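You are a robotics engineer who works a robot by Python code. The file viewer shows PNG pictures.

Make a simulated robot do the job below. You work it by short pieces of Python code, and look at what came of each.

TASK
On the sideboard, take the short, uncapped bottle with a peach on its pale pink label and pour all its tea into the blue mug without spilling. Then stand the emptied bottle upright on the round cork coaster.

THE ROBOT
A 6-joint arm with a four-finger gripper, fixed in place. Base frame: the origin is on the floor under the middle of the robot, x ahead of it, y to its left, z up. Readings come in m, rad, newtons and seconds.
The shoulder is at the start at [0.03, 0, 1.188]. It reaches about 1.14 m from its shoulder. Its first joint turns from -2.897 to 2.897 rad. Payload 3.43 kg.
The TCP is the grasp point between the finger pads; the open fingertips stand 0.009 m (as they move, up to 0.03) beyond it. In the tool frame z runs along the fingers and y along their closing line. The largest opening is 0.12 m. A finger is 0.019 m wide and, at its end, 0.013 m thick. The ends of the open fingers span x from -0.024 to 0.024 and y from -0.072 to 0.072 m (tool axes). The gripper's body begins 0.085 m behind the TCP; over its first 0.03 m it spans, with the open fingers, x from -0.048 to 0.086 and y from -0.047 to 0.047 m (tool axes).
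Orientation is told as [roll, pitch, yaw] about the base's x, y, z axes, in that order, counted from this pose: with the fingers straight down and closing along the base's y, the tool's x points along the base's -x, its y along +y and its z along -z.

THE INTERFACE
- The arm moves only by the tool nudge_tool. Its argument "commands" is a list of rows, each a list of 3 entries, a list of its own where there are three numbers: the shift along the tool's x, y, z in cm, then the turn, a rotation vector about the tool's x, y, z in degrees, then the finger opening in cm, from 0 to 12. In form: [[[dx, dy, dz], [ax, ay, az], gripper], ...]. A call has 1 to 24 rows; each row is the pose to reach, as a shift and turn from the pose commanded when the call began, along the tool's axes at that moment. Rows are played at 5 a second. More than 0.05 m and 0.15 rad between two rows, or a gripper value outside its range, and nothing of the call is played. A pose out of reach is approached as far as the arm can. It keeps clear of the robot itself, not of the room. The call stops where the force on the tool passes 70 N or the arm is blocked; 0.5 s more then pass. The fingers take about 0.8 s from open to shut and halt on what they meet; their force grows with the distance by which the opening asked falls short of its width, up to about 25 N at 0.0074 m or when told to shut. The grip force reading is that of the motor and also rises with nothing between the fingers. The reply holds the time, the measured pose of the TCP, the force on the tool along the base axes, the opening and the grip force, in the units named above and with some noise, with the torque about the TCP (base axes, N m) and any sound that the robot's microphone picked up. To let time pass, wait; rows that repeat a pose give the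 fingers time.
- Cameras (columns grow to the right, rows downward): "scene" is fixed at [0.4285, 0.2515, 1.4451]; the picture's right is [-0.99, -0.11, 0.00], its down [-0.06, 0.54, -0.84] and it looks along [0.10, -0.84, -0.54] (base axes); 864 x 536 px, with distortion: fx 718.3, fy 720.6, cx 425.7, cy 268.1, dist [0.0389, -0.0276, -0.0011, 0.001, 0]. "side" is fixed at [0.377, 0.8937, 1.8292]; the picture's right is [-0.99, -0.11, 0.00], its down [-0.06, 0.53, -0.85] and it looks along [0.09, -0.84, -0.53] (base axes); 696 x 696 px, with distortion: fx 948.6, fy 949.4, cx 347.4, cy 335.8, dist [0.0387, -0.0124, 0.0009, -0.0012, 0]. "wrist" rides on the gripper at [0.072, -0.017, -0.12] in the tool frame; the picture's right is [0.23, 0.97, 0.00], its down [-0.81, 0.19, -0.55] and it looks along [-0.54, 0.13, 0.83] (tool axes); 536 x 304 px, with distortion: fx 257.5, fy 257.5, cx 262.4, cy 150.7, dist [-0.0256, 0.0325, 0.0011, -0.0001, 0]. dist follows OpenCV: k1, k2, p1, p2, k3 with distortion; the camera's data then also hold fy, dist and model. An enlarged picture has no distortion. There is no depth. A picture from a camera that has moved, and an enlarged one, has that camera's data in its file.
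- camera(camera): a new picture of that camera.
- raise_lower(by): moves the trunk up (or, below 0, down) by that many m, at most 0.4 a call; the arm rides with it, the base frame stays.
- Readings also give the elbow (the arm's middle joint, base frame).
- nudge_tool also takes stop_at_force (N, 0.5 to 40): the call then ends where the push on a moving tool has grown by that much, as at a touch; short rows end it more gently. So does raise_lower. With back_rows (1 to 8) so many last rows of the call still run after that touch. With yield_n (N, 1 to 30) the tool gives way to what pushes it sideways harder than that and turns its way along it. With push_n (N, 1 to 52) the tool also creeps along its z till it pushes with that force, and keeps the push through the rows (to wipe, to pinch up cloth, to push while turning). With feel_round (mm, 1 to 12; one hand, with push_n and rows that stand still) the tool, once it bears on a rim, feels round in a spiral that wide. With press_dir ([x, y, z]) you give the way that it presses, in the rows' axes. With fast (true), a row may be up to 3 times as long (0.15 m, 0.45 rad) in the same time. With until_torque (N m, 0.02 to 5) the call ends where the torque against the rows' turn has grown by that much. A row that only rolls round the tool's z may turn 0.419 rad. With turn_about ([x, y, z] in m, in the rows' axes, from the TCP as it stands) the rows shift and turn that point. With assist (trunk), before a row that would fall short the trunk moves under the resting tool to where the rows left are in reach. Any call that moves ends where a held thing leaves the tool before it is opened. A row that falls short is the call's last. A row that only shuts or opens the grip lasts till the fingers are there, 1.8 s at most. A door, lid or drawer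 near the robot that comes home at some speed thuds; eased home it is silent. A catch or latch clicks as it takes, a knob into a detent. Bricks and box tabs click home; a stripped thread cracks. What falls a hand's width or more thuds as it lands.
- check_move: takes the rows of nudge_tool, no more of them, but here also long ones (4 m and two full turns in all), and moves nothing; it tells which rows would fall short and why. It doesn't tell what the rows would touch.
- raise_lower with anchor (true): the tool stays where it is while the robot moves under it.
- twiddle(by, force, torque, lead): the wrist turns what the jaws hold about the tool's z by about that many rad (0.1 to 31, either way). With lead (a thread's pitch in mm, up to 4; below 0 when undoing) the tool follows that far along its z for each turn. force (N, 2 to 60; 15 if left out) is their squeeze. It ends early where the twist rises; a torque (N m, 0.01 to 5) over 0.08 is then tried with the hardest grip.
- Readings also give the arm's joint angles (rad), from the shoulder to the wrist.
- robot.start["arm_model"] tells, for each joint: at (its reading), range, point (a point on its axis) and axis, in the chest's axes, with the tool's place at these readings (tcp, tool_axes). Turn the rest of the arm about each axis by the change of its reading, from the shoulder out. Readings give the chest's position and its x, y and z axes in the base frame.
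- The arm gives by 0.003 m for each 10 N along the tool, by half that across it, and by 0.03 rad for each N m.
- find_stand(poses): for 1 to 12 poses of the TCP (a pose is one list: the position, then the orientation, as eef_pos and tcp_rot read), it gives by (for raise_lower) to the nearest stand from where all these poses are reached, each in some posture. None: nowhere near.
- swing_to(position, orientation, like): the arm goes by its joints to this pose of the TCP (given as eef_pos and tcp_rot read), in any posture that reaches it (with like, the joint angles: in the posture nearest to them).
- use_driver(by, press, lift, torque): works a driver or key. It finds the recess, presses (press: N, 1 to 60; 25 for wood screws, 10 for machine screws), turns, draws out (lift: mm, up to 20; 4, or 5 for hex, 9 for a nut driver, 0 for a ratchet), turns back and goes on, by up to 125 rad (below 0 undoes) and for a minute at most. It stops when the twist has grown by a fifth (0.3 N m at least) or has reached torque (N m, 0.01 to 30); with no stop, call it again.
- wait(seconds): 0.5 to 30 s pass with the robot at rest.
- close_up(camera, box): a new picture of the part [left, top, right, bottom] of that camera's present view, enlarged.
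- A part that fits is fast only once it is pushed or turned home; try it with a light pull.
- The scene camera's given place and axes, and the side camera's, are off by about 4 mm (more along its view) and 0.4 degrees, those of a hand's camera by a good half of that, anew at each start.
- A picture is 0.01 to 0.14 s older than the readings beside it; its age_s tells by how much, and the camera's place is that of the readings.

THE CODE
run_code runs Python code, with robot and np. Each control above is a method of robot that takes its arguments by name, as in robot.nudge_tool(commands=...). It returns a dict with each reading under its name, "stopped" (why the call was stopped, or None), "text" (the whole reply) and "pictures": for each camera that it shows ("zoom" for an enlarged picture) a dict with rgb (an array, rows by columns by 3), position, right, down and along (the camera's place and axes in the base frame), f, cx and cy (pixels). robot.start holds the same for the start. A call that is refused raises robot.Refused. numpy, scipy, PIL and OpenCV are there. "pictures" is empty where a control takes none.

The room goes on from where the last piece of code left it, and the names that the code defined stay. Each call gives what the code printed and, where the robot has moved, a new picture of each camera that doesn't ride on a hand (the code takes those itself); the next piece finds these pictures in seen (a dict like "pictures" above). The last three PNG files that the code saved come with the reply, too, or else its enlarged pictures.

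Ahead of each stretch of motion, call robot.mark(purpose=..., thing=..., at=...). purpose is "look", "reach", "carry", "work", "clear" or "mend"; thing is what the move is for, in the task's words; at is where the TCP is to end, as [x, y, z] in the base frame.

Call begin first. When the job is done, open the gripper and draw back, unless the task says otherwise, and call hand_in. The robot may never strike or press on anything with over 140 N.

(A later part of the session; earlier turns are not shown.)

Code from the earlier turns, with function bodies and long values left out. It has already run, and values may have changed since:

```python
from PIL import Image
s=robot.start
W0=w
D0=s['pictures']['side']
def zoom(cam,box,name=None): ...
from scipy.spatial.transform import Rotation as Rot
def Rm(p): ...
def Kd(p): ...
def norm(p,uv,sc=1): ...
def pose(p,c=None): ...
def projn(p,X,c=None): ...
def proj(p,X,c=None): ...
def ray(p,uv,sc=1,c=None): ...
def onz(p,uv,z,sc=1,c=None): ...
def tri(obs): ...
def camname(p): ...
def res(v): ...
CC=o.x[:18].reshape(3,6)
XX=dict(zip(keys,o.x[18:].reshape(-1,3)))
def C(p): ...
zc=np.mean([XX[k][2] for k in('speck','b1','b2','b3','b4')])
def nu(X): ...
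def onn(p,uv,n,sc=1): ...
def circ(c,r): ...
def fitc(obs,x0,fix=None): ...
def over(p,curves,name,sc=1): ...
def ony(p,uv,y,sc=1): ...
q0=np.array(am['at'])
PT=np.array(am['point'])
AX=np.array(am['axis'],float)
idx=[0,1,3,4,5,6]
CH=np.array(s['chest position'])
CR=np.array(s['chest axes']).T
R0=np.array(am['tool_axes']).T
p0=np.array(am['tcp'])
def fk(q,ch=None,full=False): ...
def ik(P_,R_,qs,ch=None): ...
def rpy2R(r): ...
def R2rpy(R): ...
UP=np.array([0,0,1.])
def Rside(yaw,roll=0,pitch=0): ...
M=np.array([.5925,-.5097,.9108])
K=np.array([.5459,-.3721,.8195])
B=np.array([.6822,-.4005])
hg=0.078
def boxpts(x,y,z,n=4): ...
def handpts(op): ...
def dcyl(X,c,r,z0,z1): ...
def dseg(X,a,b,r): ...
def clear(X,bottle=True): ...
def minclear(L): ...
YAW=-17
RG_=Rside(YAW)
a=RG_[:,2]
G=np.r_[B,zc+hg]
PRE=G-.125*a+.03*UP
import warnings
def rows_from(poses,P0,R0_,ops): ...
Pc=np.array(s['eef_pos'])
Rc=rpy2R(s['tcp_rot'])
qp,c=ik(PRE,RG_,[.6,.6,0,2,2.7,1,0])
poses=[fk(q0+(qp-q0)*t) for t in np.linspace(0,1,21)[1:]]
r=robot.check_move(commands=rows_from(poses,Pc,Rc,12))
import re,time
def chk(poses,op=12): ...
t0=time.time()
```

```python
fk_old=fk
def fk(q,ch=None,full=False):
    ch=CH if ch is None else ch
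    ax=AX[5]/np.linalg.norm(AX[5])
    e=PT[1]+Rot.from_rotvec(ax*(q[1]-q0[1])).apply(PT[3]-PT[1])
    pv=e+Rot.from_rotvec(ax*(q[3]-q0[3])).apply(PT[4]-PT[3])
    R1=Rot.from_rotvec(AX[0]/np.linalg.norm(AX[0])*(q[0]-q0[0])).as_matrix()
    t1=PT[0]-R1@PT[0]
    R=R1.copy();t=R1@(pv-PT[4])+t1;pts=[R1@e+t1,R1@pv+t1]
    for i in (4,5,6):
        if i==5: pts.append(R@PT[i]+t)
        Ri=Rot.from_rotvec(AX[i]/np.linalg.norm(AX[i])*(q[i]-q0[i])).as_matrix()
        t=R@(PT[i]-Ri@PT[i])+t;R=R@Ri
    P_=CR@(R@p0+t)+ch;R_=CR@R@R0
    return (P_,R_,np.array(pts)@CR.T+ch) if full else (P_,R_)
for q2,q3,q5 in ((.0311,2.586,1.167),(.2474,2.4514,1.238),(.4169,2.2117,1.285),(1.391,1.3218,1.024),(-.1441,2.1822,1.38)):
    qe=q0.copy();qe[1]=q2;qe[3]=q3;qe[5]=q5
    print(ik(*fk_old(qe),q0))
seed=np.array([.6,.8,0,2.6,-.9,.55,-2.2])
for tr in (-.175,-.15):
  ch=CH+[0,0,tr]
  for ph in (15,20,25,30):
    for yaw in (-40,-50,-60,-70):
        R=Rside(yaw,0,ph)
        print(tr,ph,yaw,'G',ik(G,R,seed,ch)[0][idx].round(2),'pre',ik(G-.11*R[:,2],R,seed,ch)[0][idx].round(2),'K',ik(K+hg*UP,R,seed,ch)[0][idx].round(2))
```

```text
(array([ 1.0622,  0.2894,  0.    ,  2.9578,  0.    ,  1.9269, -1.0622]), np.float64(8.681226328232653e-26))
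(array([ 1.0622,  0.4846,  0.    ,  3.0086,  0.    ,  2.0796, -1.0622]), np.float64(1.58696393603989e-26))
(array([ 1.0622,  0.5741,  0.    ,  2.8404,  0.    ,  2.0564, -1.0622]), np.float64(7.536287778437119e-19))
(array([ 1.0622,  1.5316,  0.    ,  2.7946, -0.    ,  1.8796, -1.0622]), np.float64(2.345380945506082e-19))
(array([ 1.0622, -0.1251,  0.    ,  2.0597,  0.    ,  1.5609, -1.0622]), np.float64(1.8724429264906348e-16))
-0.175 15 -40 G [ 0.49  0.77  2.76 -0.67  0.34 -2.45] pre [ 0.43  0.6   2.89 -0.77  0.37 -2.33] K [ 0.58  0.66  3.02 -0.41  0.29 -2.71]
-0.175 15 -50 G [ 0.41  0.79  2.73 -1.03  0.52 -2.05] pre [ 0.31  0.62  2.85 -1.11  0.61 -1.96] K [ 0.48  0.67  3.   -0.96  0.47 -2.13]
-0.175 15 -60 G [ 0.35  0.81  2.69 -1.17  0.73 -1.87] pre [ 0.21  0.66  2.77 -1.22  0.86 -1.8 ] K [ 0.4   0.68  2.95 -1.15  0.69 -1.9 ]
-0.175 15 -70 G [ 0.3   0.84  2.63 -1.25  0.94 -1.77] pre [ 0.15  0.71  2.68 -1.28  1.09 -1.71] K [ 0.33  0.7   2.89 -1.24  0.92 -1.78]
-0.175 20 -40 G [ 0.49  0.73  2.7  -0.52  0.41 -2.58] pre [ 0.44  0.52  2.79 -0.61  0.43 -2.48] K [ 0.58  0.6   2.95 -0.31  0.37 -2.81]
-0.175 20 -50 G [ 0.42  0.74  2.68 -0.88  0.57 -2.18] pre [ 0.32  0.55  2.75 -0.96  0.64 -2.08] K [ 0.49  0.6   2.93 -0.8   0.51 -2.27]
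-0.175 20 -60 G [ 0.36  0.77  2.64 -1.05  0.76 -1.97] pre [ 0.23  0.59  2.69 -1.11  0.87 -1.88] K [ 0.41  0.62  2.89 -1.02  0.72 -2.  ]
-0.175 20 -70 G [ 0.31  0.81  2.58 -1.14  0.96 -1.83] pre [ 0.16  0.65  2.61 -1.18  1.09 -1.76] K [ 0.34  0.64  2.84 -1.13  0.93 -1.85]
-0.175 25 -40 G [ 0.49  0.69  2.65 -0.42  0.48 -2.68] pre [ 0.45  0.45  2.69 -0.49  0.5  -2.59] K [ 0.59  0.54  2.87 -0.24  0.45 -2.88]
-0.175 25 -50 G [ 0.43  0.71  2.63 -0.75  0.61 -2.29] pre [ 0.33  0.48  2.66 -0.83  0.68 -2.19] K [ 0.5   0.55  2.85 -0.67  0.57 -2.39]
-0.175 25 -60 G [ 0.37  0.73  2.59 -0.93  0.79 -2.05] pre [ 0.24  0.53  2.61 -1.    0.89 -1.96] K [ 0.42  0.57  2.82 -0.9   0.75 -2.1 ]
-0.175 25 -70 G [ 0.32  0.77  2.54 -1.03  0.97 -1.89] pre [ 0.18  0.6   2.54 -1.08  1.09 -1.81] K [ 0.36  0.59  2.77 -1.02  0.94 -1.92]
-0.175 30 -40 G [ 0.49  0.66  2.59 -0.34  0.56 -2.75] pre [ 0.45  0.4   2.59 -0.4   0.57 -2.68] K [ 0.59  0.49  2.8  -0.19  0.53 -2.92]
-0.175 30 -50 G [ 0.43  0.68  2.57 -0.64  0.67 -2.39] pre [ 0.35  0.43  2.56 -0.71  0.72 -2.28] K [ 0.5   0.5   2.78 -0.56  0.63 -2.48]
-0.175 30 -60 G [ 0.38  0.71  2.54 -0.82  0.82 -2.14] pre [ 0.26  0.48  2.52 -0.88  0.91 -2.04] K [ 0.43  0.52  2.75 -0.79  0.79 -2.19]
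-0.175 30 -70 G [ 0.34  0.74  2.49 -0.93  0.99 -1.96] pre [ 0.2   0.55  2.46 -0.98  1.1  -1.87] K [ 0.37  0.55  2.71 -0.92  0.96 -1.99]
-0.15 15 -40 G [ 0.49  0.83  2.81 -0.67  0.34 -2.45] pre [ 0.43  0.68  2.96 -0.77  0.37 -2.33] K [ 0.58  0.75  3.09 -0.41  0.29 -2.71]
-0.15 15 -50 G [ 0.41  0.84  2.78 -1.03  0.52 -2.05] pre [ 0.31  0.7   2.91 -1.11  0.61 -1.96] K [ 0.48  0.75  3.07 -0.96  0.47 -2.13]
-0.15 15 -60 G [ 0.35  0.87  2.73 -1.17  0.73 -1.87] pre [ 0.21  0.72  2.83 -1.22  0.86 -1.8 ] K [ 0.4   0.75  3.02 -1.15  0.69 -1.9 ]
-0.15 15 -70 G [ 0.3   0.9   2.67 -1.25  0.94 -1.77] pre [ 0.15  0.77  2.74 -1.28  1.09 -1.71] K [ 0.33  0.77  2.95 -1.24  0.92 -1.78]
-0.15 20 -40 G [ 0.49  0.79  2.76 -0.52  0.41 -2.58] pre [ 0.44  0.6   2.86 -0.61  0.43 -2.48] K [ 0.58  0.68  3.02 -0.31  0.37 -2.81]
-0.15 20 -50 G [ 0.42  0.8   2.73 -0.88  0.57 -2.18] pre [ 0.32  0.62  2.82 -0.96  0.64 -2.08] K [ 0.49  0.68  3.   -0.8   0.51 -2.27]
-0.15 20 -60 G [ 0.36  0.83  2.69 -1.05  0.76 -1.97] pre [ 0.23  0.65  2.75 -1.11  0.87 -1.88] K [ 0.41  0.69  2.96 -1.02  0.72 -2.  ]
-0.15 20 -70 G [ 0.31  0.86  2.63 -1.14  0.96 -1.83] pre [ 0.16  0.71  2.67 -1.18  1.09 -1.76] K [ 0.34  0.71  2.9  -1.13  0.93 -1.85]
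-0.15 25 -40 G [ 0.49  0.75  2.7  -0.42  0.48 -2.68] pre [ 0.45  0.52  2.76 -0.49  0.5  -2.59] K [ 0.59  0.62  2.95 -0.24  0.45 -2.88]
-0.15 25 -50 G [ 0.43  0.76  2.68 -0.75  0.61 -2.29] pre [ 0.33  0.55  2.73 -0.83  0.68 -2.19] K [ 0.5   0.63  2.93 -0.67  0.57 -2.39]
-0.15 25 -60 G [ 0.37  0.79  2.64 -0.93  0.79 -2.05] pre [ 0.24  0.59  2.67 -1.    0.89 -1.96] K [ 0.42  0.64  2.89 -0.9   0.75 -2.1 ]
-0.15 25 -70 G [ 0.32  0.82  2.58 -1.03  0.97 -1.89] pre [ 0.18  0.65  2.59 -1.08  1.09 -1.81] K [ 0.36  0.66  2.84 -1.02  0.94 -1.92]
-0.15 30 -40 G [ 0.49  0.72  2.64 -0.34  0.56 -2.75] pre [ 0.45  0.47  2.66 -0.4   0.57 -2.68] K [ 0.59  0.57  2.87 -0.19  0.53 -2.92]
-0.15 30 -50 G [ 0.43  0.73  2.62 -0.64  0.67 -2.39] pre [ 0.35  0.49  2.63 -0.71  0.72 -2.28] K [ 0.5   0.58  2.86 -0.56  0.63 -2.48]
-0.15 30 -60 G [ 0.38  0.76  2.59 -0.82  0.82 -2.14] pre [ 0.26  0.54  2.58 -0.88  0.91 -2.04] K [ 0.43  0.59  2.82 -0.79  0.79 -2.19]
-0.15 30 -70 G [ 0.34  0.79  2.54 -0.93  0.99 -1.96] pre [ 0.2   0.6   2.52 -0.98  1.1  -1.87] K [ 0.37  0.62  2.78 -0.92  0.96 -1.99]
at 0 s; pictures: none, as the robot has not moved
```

```python
HB=0.166
bprof=np.array([(0,.028),(.005,.0313),(.117,.0313),(.126,.029),(.148,.0135),(.1515,.0156),(.154,.0156),(.155,.0123),(HB,.0123)])
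def bottlepts(hg):
    hs=np.r_[np.linspace(0,.115,16),np.linspace(.117,HB,26),.1527];rs=np.interp(hs,bprof[:,0],bprof[:,1]);t=np.linspace(0,2*np.pi,36,endpoint=False)
    return np.vstack([np.c_[r*np.cos(t),r*np.sin(t),np.full(36,h-hg)] for h,r in zip(hs,rs)])
def dmug(X):
    r=np.hypot(X[:,0]-M[0],X[:,1]-M[1]);dr=np.maximum(np.abs(r-.038)-.002,0);return np.hypot(dr,np.maximum(X[:,2]-M[2],0))
def pourpose(theta,pyaw,beta,phi,hg,sl,hl):
    pd=np.array([np.cos(np.radians(pyaw)),np.sin(np.radians(pyaw)),0]);k=np.cross(UP,pd)
    Rb=Rot.from_rotvec(k*np.radians(theta)).as_matrix()
    lip=M+sl*pd+hl*UP
    T=lip-Rb@((HB-hg)*UP+.0115*pd)
    return T,Rb@Rside(pyaw+90+beta,0,phi),Rb
ch=CH+[0,0,-.17]
TH=[45,55,65,75,85,95,110,125,138];HL=[.066,.055,.043,.033,.025,.02,.018,.02,.024]
for phi,hg_,pyaw,b0,b1 in ((25,.075,-125,-13,-13),(25,.075,-125,-15,-35),(22,.075,-125,-15,-35),(22,.075,-130,-15,-35),(22,.075,-120,-20,-35)):
    print(phi,hg_,pyaw,b0,b1);q=seed.copy();BP=bottlepts(hg_)
    for t,h in zip(TH,HL):
        be=b0+(b1-b0)*(t-45)/93
        T,R,Rb=pourpose(t,pyaw,be,phi,hg_,-.012,h);q,c=ik(T,R,q,ch)
        dh=clear(handpts(.063)@R.T+T,False);X=BP@Rb.T+T;db=clear(X,False)
        print('  ',t,q[idx].round(2),'hand',{k:round(float(dh[k]),3) for k in('mug','roll','miz','tall','cab')},'bot',round(dmug(X).min(),3),round(db['miz'],3),round(db['tall'],3))
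# volume vs tilt at which the flow starts
g=np.mgrid[-.031:.031:.001,-.031:.031:.001,0.001:HB:.001].reshape(3,-1).T
ins=g[np.hypot(g[:,0],g[:,1])<np.interp(g[:,2],[0,.005,.117,.126,.148,HB],[.027,.0305,.0305,.028,.0115,.011])]
print('cap',len(ins)*1e-3)
for t in range(50,135,5):
    tt=np.radians(t);print(t,round(((ins[:,2]-HB)*np.cos(tt)-(ins[:,0]-.011)*np.sin(tt)<0).sum()*1e-3),end='; ')
```

```text
25 0.075 -125 -13 -13
   45 [ 0.7   0.62  2.6   0.48  0.52 -2.81] hand {'mug': -0.006, 'roll': 0.081, 'miz': 0.082, 'tall': 0.057, 'cab': 0.112} bot 0.007 0.068 0.055
   55 [ 0.72  0.63  2.61  0.66  0.55 -2.82] hand {'mug': 0.003, 'roll': 0.084, 'miz': 0.075, 'tall': 0.055, 'cab': 0.118} bot 0.01 0.055 0.052
   65 [ 0.74  0.65  2.63  0.84  0.57 -2.82] hand {'mug': 0.014, 'roll': 0.084, 'miz': 0.072, 'tall': 0.055, 'cab': 0.13} bot 0.009 0.046 0.051
   75 [ 0.76  0.68  2.64  1.    0.6  -2.81] hand {'mug': 0.023, 'roll': 0.075, 'miz': 0.074, 'tall': 0.056, 'cab': 0.145} bot 0.009 0.041 0.051
   85 [ 0.77  0.7   2.66  1.15  0.63 -2.78] hand {'mug': 0.031, 'roll': 0.067, 'miz': 0.079, 'tall': 0.058, 'cab': 0.161} bot 0.01 0.04 0.051
   95 [ 0.79  0.71  2.67  1.3   0.66 -2.75] hand {'mug': 0.035, 'roll': 0.057, 'miz': 0.087, 'tall': 0.062, 'cab': 0.173} bot 0.012 0.042 0.051
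   110 [ 0.82  0.74  2.68  1.5   0.7  -2.67] hand {'mug': 0.033, 'roll': 0.038, 'miz': 0.085, 'tall': 0.071, 'cab': 0.17} bot 0.019 0.051 0.051
   125 [ 0.84  0.76  2.69  1.69  0.72 -2.59] hand {'mug': 0.027, 'roll': 0.022, 'miz': 0.091, 'tall': 0.076, 'cab': 0.164} bot 0.027 0.067 0.054
   138 [ 0.86  0.78  2.7   1.84  0.72 -2.5 ] hand {'mug': 0.024, 'roll': 0.013, 'miz': 0.103, 'tall': 0.079, 'cab': 0.154} bot 0.033 0.09 0.063
25 0.075 -125 -15 -35
   45 [ 0.69  0.61  2.58  0.41  0.53 -2.73] hand {'mug': -0.005, 'roll': 0.082, 'miz': 0.082, 'tall': 0.056, 'cab': 0.106} bot 0.007 0.068 0.055
   55 [ 0.7   0.61  2.58  0.53  0.56 -2.66] hand {'mug': 0.006, 'roll': 0.087, 'miz': 0.075, 'tall': 0.054, 'cab': 0.104} bot 0.01 0.055 0.052
   65 [ 0.72  0.62  2.57  0.65  0.6  -2.61] hand {'mug': 0.017, 'roll': 0.092, 'miz': 0.073, 'tall': 0.052, 'cab': 0.106} bot 0.009 0.046 0.051
   75 [ 0.74  0.62  2.56  0.78  0.65 -2.56] hand {'mug': 0.027, 'roll': 0.092, 'miz': 0.073, 'tall': 0.052, 'cab': 0.112} bot 0.009 0.041 0.051
   85 [ 0.76  0.63  2.55  0.91  0.71 -2.51] hand {'mug': 0.034, 'roll': 0.085, 'miz': 0.078, 'tall': 0.052, 'cab': 0.119} bot 0.01 0.04 0.051
   95 [ 0.8   0.63  2.54  1.03  0.77 -2.45] hand {'mug': 0.038, 'roll': 0.073, 'miz': 0.086, 'tall': 0.055, 'cab': 0.114} bot 0.012 0.042 0.051
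   110 [ 0.85  0.65  2.52  1.21  0.87 -2.36] hand {'mug': 0.043, 'roll': 0.057, 'miz': 0.091, 'tall': 0.06, 'cab': 0.105} bot 0.019 0.051 0.051
   125 [ 0.9   0.69  2.51  1.38  0.98 -2.24] hand {'mug': 0.036, 'roll': 0.043, 'miz': 0.099, 'tall': 0.072, 'cab': 0.11} bot 0.027 0.067 0.054
   138 [ 0.94  0.73  2.51  1.53  1.06 -2.13] hand {'mug': 0.032, 'roll': 0.03, 'miz': 0.112, 'tall': 0.088, 'cab': 0.127} bot 0.033 0.09 0.063
22 0.075 -125 -15 -35
   45 [ 0.67  0.62  2.61  0.33  0.48 -2.65] hand {'mug': -0.004, 'roll': 0.083, 'miz': 0.082, 'tall': 0.057, 'cab': 0.116} bot 0.007 0.068 0.055
   55 [ 0.68  0.61  2.6   0.45  0.51 -2.59] hand {'mug': 0.007, 'roll': 0.088, 'miz': 0.076, 'tall': 0.054, 'cab': 0.112} bot 0.01 0.055 0.052
   65 [ 0.7   0.61  2.59  0.58  0.55 -2.54] hand {'mug': 0.018, 'roll': 0.093, 'miz': 0.073, 'tall': 0.052, 'cab': 0.112} bot 0.009 0.046 0.051
   75 [ 0.72  0.61  2.57  0.71  0.59 -2.49] hand {'mug': 0.028, 'roll': 0.097, 'miz': 0.074, 'tall': 0.051, 'cab': 0.114} bot 0.009 0.041 0.051
   85 [ 0.75  0.62  2.56  0.84  0.65 -2.45] hand {'mug': 0.035, 'roll': 0.087, 'miz': 0.078, 'tall': 0.052, 'cab': 0.118} bot 0.01 0.04 0.051
   95 [ 0.78  0.62  2.54  0.97  0.71 -2.4 ] hand {'mug': 0.039, 'roll': 0.075, 'miz': 0.086, 'tall': 0.053, 'cab': 0.114} bot 0.012 0.042 0.051
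   110 [ 0.83  0.63  2.52  1.16  0.82 -2.32] hand {'mug': 0.046, 'roll': 0.061, 'miz': 0.091, 'tall': 0.059, 'cab': 0.1} bot 0.019 0.051 0.051
   125 [ 0.89  0.66  2.5   1.33  0.93 -2.21] hand {'mug': 0.043, 'roll': 0.048, 'miz': 0.098, 'tall': 0.071, 'cab': 0.1} bot 0.027 0.067 0.054
   138 [ 0.93  0.7   2.5   1.48  1.02 -2.11] hand {'mug': 0.038, 'roll': 0.037, 'miz': 0.111, 'tall': 0.087, 'cab': 0.114} bot 0.033 0.09 0.063
22 0.075 -130 -15 -35
   45 [ 0.64  0.63  2.6   0.09  0.45 -2.38] hand {'mug': -0.004, 'roll': 0.087, 'miz': 0.083, 'tall': 0.048, 'cab': 0.116} bot 0.007 0.065 0.044
   55 [ 0.65  0.62  2.59  0.23  0.47 -2.34] hand {'mug': 0.007, 'roll': 0.093, 'miz': 0.077, 'tall': 0.045, 'cab': 0.112} bot 0.01 0.051 0.039
   65 [ 0.66  0.62  2.58  0.39  0.49 -2.32] hand {'mug': 0.018, 'roll': 0.099, 'miz': 0.074, 'tall': 0.042, 'cab': 0.112} bot 0.008 0.043 0.037
   75 [ 0.68  0.62  2.57  0.55  0.52 -2.31] hand {'mug': 0.028, 'roll': 0.102, 'miz': 0.075, 'tall': 0.041, 'cab': 0.114} bot 0.008 0.039 0.037
   85 [ 0.71  0.62  2.56  0.72  0.56 -2.3 ] hand {'mug': 0.035, 'roll': 0.088, 'miz': 0.08, 'tall': 0.042, 'cab': 0.119} bot 0.01 0.039 0.037
   95 [ 0.75  0.62  2.55  0.88  0.62 -2.29] hand {'mug': 0.039, 'roll': 0.077, 'miz': 0.086, 'tall': 0.044, 'cab': 0.114} bot 0.012 0.041 0.037
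   110 [ 0.8   0.62  2.53  1.11  0.72 -2.24] hand {'mug': 0.046, 'roll': 0.062, 'miz': 0.085, 'tall': 0.053, 'cab': 0.102} bot 0.019 0.048 0.038
   125 [ 0.86  0.65  2.52  1.31  0.82 -2.17] hand {'mug': 0.043, 'roll': 0.049, 'miz': 0.093, 'tall': 0.068, 'cab': 0.102} bot 0.027 0.064 0.043
   138 [ 0.91  0.68  2.52  1.47  0.92 -2.09] hand {'mug': 0.038, 'roll': 0.037, 'miz': 0.106, 'tall': 0.085, 'cab': 0.115} bot 0.033 0.088 0.055
22 0.075 -120 -20 -35
   45 [ 0.68  0.59  2.58  0.35  0.55 -2.68] hand {'mug': -0.003, 'roll': 0.082, 'miz': 0.084, 'tall': 0.062, 'cab': 0.101} bot 0.007 0.072 0.066
   55 [ 0.7   0.59  2.56  0.48  0.59 -2.64] hand {'mug': 0.01, 'roll': 0.086, 'miz': 0.078, 'tall': 0.06, 'cab': 0.096} bot 0.01 0.06 0.064
   65 [ 0.72  0.59  2.55  0.62  0.64 -2.59] hand {'mug': 0.021, 'roll': 0.091, 'miz': 0.074, 'tall': 0.059, 'cab': 0.096} bot 0.008 0.052 0.064
   75 [ 0.74  0.59  2.54  0.75  0.7  -2.55] hand {'mug': 0.03, 'roll': 0.094, 'miz': 0.075, 'tall': 0.059, 'cab': 0.1} bot 0.008 0.047 0.064
   85 [ 0.77  0.6   2.53  0.88  0.77 -2.5 ] hand {'mug': 0.036, 'roll': 0.089, 'miz': 0.078, 'tall': 0.06, 'cab': 0.106} bot 0.01 0.045 0.064
   95 [ 0.81  0.61  2.51  1.    0.84 -2.45] hand {'mug': 0.04, 'roll': 0.077, 'miz': 0.085, 'tall': 0.061, 'cab': 0.102} bot 0.012 0.047 0.064
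   110 [ 0.86  0.64  2.49  1.17  0.95 -2.35] hand {'mug': 0.046, 'roll': 0.062, 'miz': 0.098, 'tall': 0.066, 'cab': 0.091} bot 0.019 0.055 0.064
   125 [ 0.91  0.68  2.48  1.34  1.05 -2.23] hand {'mug': 0.043, 'roll': 0.049, 'miz': 0.106, 'tall': 0.075, 'cab': 0.097} bot 0.027 0.072 0.065
   138 [ 0.95  0.72  2.48  1.49  1.13 -2.12] hand {'mug': 0.038, 'roll': 0.037, 'miz': 0.117, 'tall': 0.09, 'cab': 0.114} bot 0.033 0.094 0.072
cap 400.031
50 392; 55 386; 60 377; 65 363; 70 342; 75 306; 80 245; 85 174; 90 109; 95 46; 100 14; 105 4; 110 0; 115 0; 120 0; 125 0; 130 0;
at 0 s; pictures: none, as the robot has not moved
```

```python
PHI=23;hg=.075;YG=-50
RGr=Rside(YG,0,PHI);G=np.r_[B,zc+hg];PRE=G-.115*RGr[:,2]
qp,c=ik(PRE,RGr,seed,ch);print(qp,PRE)
def ease(n,a=.25):
    t=np.linspace(0,1,n*20+1);v=np.minimum(np.minimum(t/a,(1-t)/a),1);v=np.sin(v*np.pi/2)**1.0
    x=np.cumsum(v);x=(x-x[0])/(x[-1]-x[0]);return x[20::20]
def steps(poses,P0,R0_):
    L=[(P0,R0_)]+list(poses)
    return max(np.linalg.norm(L[i+1][0]-L[i][0]) for i in range(len(L)-1)),max(Rot.from_matrix(L[i][1].T@L[i+1][1]).magnitude() for i in range(len(L)-1))
Ps,Rs=fk(q0,ch)
def inpath(Ps,qs,n=22):
    out=[]
    c1=Ps+np.array([.07,.09,-.08]);c2=PRE-.09*RGr[:,2]
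    for t in ease(n):
        R_=fk(qs+(qp-qs)*t,ch)[1]
        out.append(((1-t)**3*Ps+3*t*(1-t)**2*c1+3*t*t*(1-t)*c2+t**3*PRE,R_))
    return out
path=inpath(Ps,q0);print(steps(path,Ps,Rs));q=q0.copy();L=[]
for p_,R_ in path:
    q,c=ik(p_,R_,q,ch);d=clear(handpts(.12)@R_.T+p_);L.append(d);print(p_,q[idx].round(2),round(d['cab'],3))
print(minclear(L))
print(minclear([clear(handpts(.095)@RGr.T+PRE+(G-PRE)*t) for t in np.linspace(0,1,10)]))
# emulate the lowered trunk
print(chk([(p_+.17*UP,R_) for p_,R_ in path]+[(G+.17*UP,RGr),(K+(hg+.17)*UP,Rside(-62,0,PHI))]))
```

```text
[ 0.3232  0.519   0.      2.7181 -0.8885  0.6682 -2.1384] [ 0.6142 -0.3194  0.9346]
(np.float64(0.027312830188252143), 0.13972555639757211)
[ 0.2687 -0.4229  1.0933] [ 1.05  0.03  1.83 -0.01  1.56 -1.07] 0.034
[ 0.2741 -0.4166  1.0878] [ 1.03  0.01  1.84 -0.03  1.54 -1.08] 0.037
[ 0.2833 -0.4069  1.0794] [ 0.98 -0.01  1.87 -0.06  1.51 -1.11] 0.042
[ 0.2967 -0.3947  1.069 ] [ 0.92 -0.03  1.9  -0.11  1.47 -1.13] 0.048
[ 0.3138 -0.3813  1.0577] [ 0.85 -0.04  1.94 -0.16  1.43 -1.15] 0.055
[ 0.3334 -0.3678  1.0465] [ 0.77 -0.05  1.98 -0.22  1.4  -1.18] 0.063
[ 0.3545 -0.3551  1.0358] [ 0.69 -0.05  2.03 -0.29  1.36 -1.2 ] 0.073
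[ 0.3768 -0.3433  1.0257] [ 0.61 -0.03  2.08 -0.35  1.33 -1.22] 0.085
[ 0.4    -0.3325  1.016 ] [ 0.54 -0.    2.13 -0.42  1.31 -1.25] 0.091
[ 0.4236 -0.3229  1.0067] [ 0.47  0.03  2.18 -0.48  1.28 -1.29] 0.091
[ 0.4474 -0.3145  0.9979] [ 0.41  0.07  2.24 -0.55  1.25 -1.34] 0.086
[ 0.4711 -0.3076  0.9896] [ 0.36  0.12  2.3  -0.61  1.22 -1.39] 0.082
[ 0.4942 -0.3022  0.9816] [ 0.32  0.17  2.35 -0.67  1.18 -1.46] 0.08
[ 0.5166 -0.2985  0.974 ] [ 0.29  0.22  2.4  -0.72  1.14 -1.53] 0.08
[ 0.5377 -0.2967  0.9667] [ 0.27  0.27  2.46 -0.77  1.08 -1.61] 0.083
[ 0.5574 -0.2968  0.9597] [ 0.26  0.32  2.51 -0.81  1.02 -1.7 ] 0.089
[ 0.5752 -0.299   0.953 ] [ 0.26  0.38  2.56 -0.85  0.95 -1.79] 0.097
[ 0.5902 -0.3032  0.9469] [ 0.27  0.42  2.61 -0.87  0.87 -1.89] 0.106
[ 0.6015 -0.3087  0.9417] [ 0.29  0.46  2.66 -0.89  0.79 -1.99] 0.116
[ 0.6089 -0.3141  0.9378] [ 0.3   0.49  2.69 -0.89  0.73 -2.07] 0.124
[ 0.6129 -0.318   0.9354] [ 0.32  0.51  2.71 -0.89  0.68 -2.12] 0.129
[ 0.6142 -0.3194  0.9346] [ 0.32  0.52  2.72 -0.89  0.67 -2.14] 0.131
{'cab': 0.034, 'counter': 0.087, 'wall': 0.198, 'mug': 0.086, 'miz': 0.06, 'tall': 0.137, 'roll': 0.135, 'bottle': 0.063}
{'cab': 0.131, 'counter': 0.043, 'wall': 0.094, 'mug': 0.037, 'miz': 0.014, 'tall': 0.03, 'roll': 0.124, 'bottle': 0.016}
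every row is in reach
at 0 s; pictures: scene, side
```

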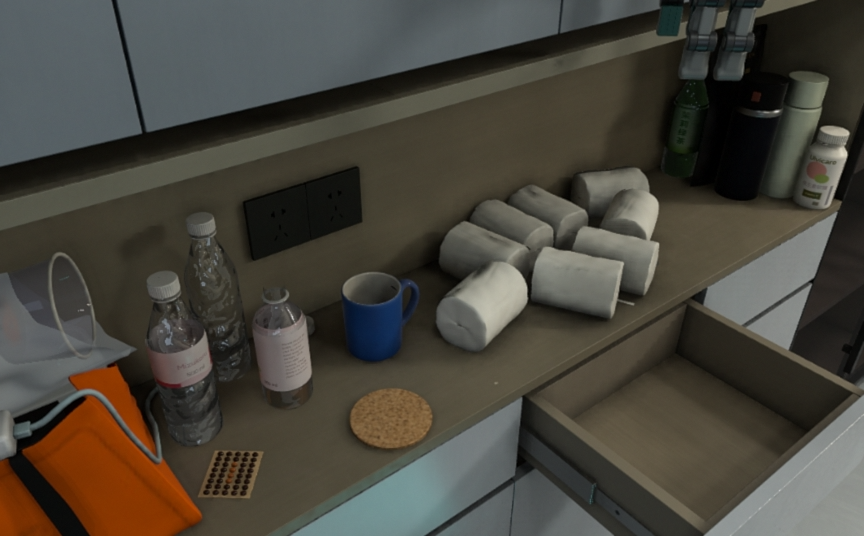

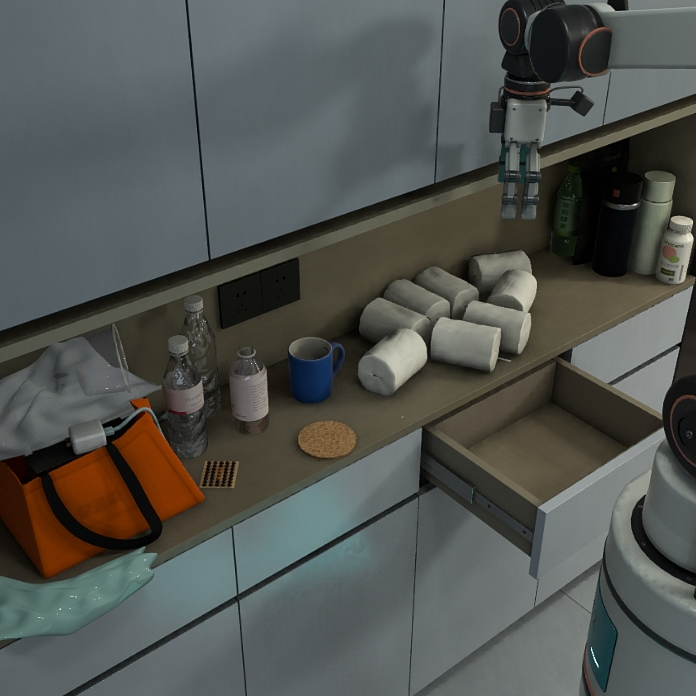

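```python
dn=nu(onz(D0,[(1092,1025)],.79,2,C(D0)))[0,0]
t_,d_=ray(D0,[(1207,1130)],2,C(D0));d2=d_[0,:2]/np.linalg.norm(d_[0,:2]);rb=abs(t_[0]*d2[1]-t_[1]*d2[0])
print('drawer front n',dn,'body radius',rb);assert dn-rb>.03
def show(r):
    print({k:r[k] for k in ('stopped','clock','eef_pos','tcp_rot','force','ft_torque','grip_width','grasp_force','joint angles','chest position') if k in r})
robot.mark(purpose='reach',thing='short uncapped bottle with a peach on its label',at=[float(x) for x in G])
r=robot.raise_lower(by=-0.17);print(r['text'])
assert r['stopped'] is None
Pc=np.array(r['eef_pos']);Rc=rpy2R(r['tcp_rot']);ch=np.array(r['chest position'])
assert np.linalg.norm(Pc-Ps)<.015
path=inpath(Pc,q0);print(steps(path,Pc,Rc))
ops=list(np.round(np.linspace(12,8.8,len(path)),2))
rows=rows_from(path,Pc,Rc,ops)
tx=robot.check_move(commands=rows)['text'];print(tx);assert 'every row' in tx
r=robot.nudge_tool(commands=rows);print(r['text'])
Pcmd,Rcmd=path[-1]
print('err',np.array(r['eef_pos'])-Pcmd,Rot.from_matrix(rpy2R(r['tcp_rot'])@Rcmd.T).as_rotvec())
W1=robot.camera(camera='wrist')['pictures']['wrist']
Image.fromarray(W1['rgb']).resize((1608,912),Image.LANCZOS).save('w1.png')
```

```text
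drawer front n 0.3141952520876099 body radius 0.14242063407313432
clock: 2.6
eef_pos: [0.2671, -0.4263, 1.0943]
tcp_rot: [0.002, 0.001, -0.001]
force: [1.1, -0.1, -0.6]
ft_torque: [-0.02, 0.0, 0.01]
grip_width: 0.1197
grasp_force: 0.0
joint angles: [1.063, 0.035, 0.0, 1.824, 0.0, 1.573, -1.063]
elbow: [0.0392, -0.0121, 1.4358]
trunk travel left (down, up): [-0.005, 0.535]
chest position: [0.0011, -0.002, 1.0179]
chest axes: [[1.0, 0.0, -0.0012], [0.0, 1.0, 0.0009], [0.0012, -0.0009, 1.0]]
(np.float64(0.02731381349768593), 0.13972555639757211)
every row is in reach
clock: 8.8
eef_pos: [0.6139, -0.317, 0.9351]
tcp_rot: [0.011, 1.171, 2.279]
force: [0.4, 0.0, 0.1]
ft_torque: [0.01, 0.0, -0.02]
grip_width: 0.088
grasp_force: 0.1
joint angles: [0.321, 0.508, 0.0, 2.716, -0.894, 0.668, -2.135]
elbow: [0.2211, -0.0628, 1.3838]
joints allow a turn about the tool's z of: [5.061, -0.873]
trunk travel left (down, up): [-0.005, 0.535]
chest position: [0.0025, -0.0003, 1.0177]
chest axes: [[1.0, 0.0, -0.0026], [0.0, 1.0, 0.0003], [0.0026, -0.0003, 1.0]]
err [-0.0003  0.0024  0.0005] [-0.004   0.0022 -0.0001]
at 9 s; pictures: scene, side, w1.png
```

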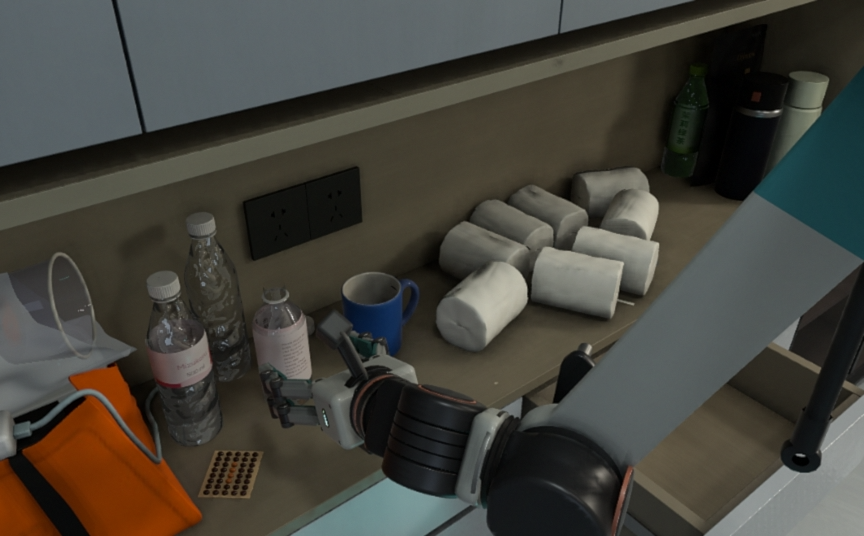

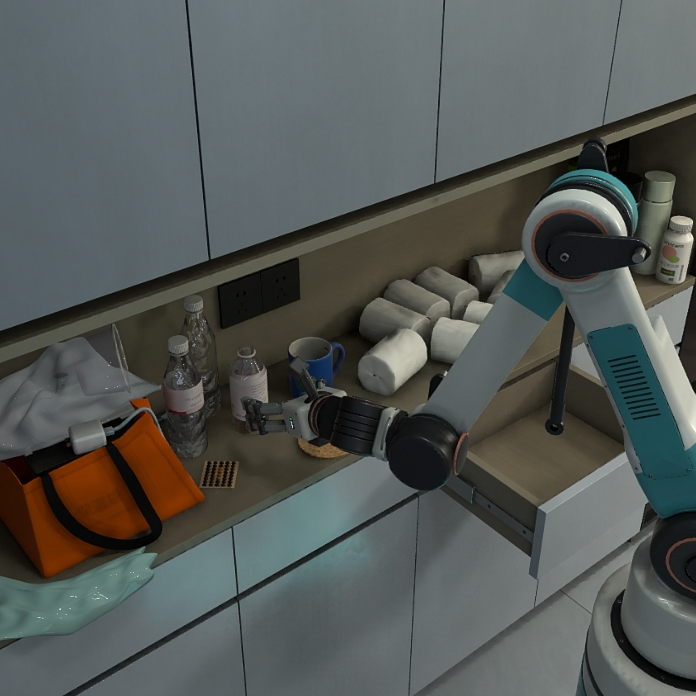

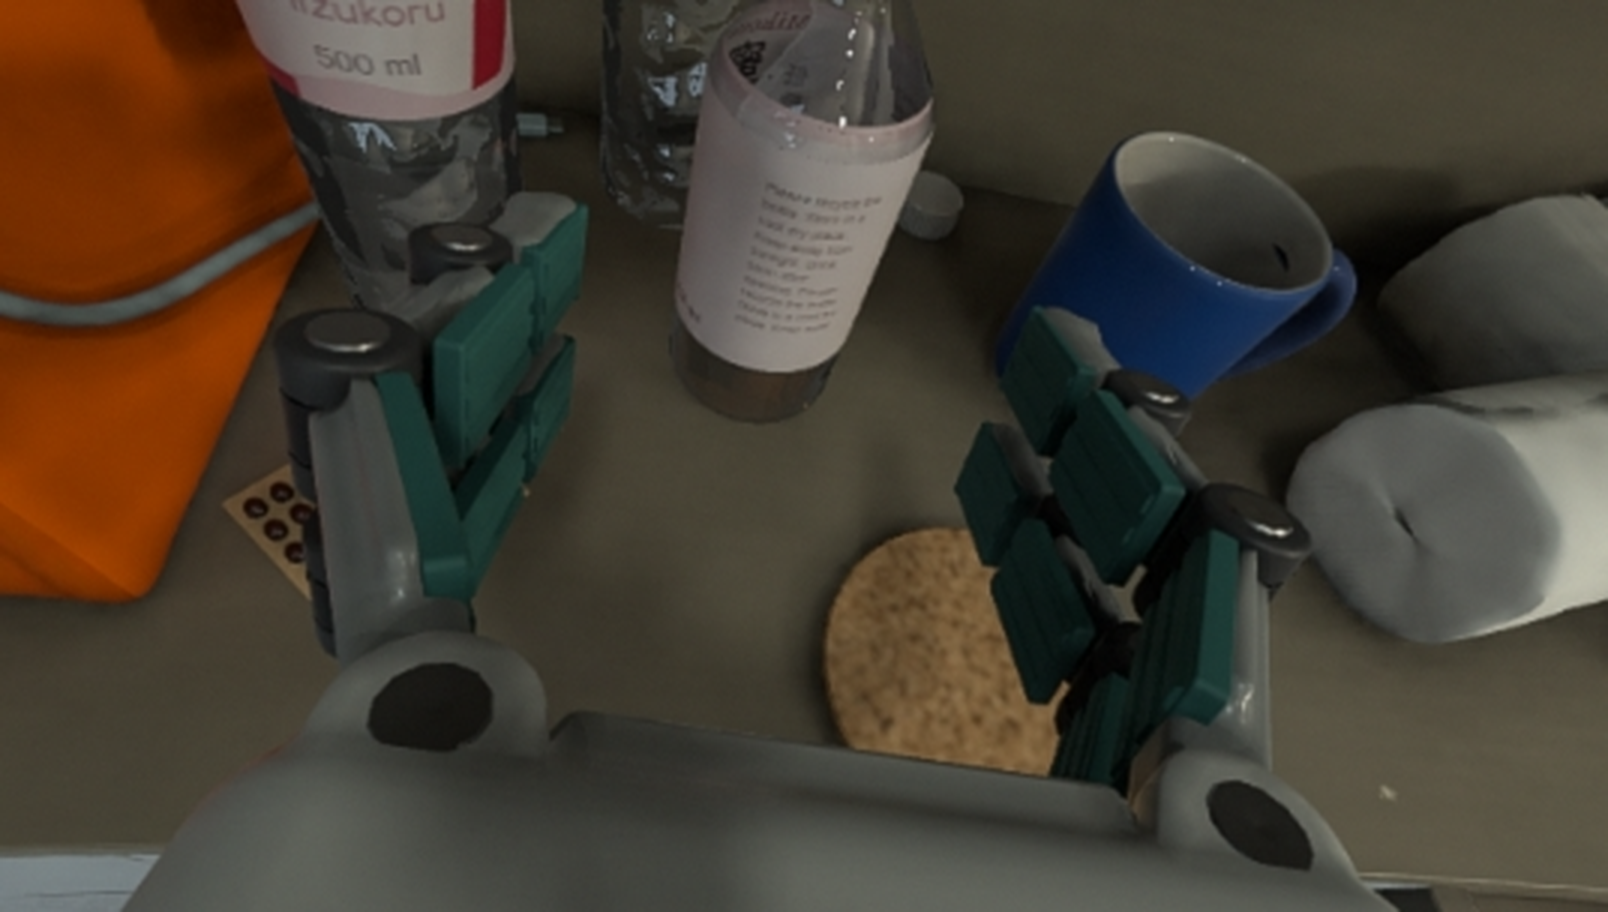

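```python
Y1=zoom('wrist',[200,0,330,150]);Y2=zoom('wrist',[320,30,470,140]);Y3=zoom('wrist',[260,160,480,290])
def camname(p):
    x=p['position']
    if abs(x[1]-0.2515)<1e-3: return 0
    if abs(x[1]-0.8937)<1e-3: return 1
    return 2
def Cfrom(c,p):
    i=camname(p)
    if i<2: return c[i]
    return np.r_[Rm(p).T@Rm(W0)@c[2,:3],c[2,3:]]
def C(p): return Cfrom(CC,p)
cur=[circ([*B,zc+h],r) for h,r in [(0.003,.030),(0.034,.0313),(0.117,.0313)]]+[circ(M,.0381),circ([*M[:2],zc+.004],.038),circ(K,.05),XX['speck'][None],XX['b4'][None],XX['b2'][None],XX['mark'][None]]
over(Y1,cur,'a.png',3);over(Y2,cur,'b.png',3);over(Y3,cur,'c.png',3)
```

```text
at 9 s; pictures: a.png, b.png, c.png
```

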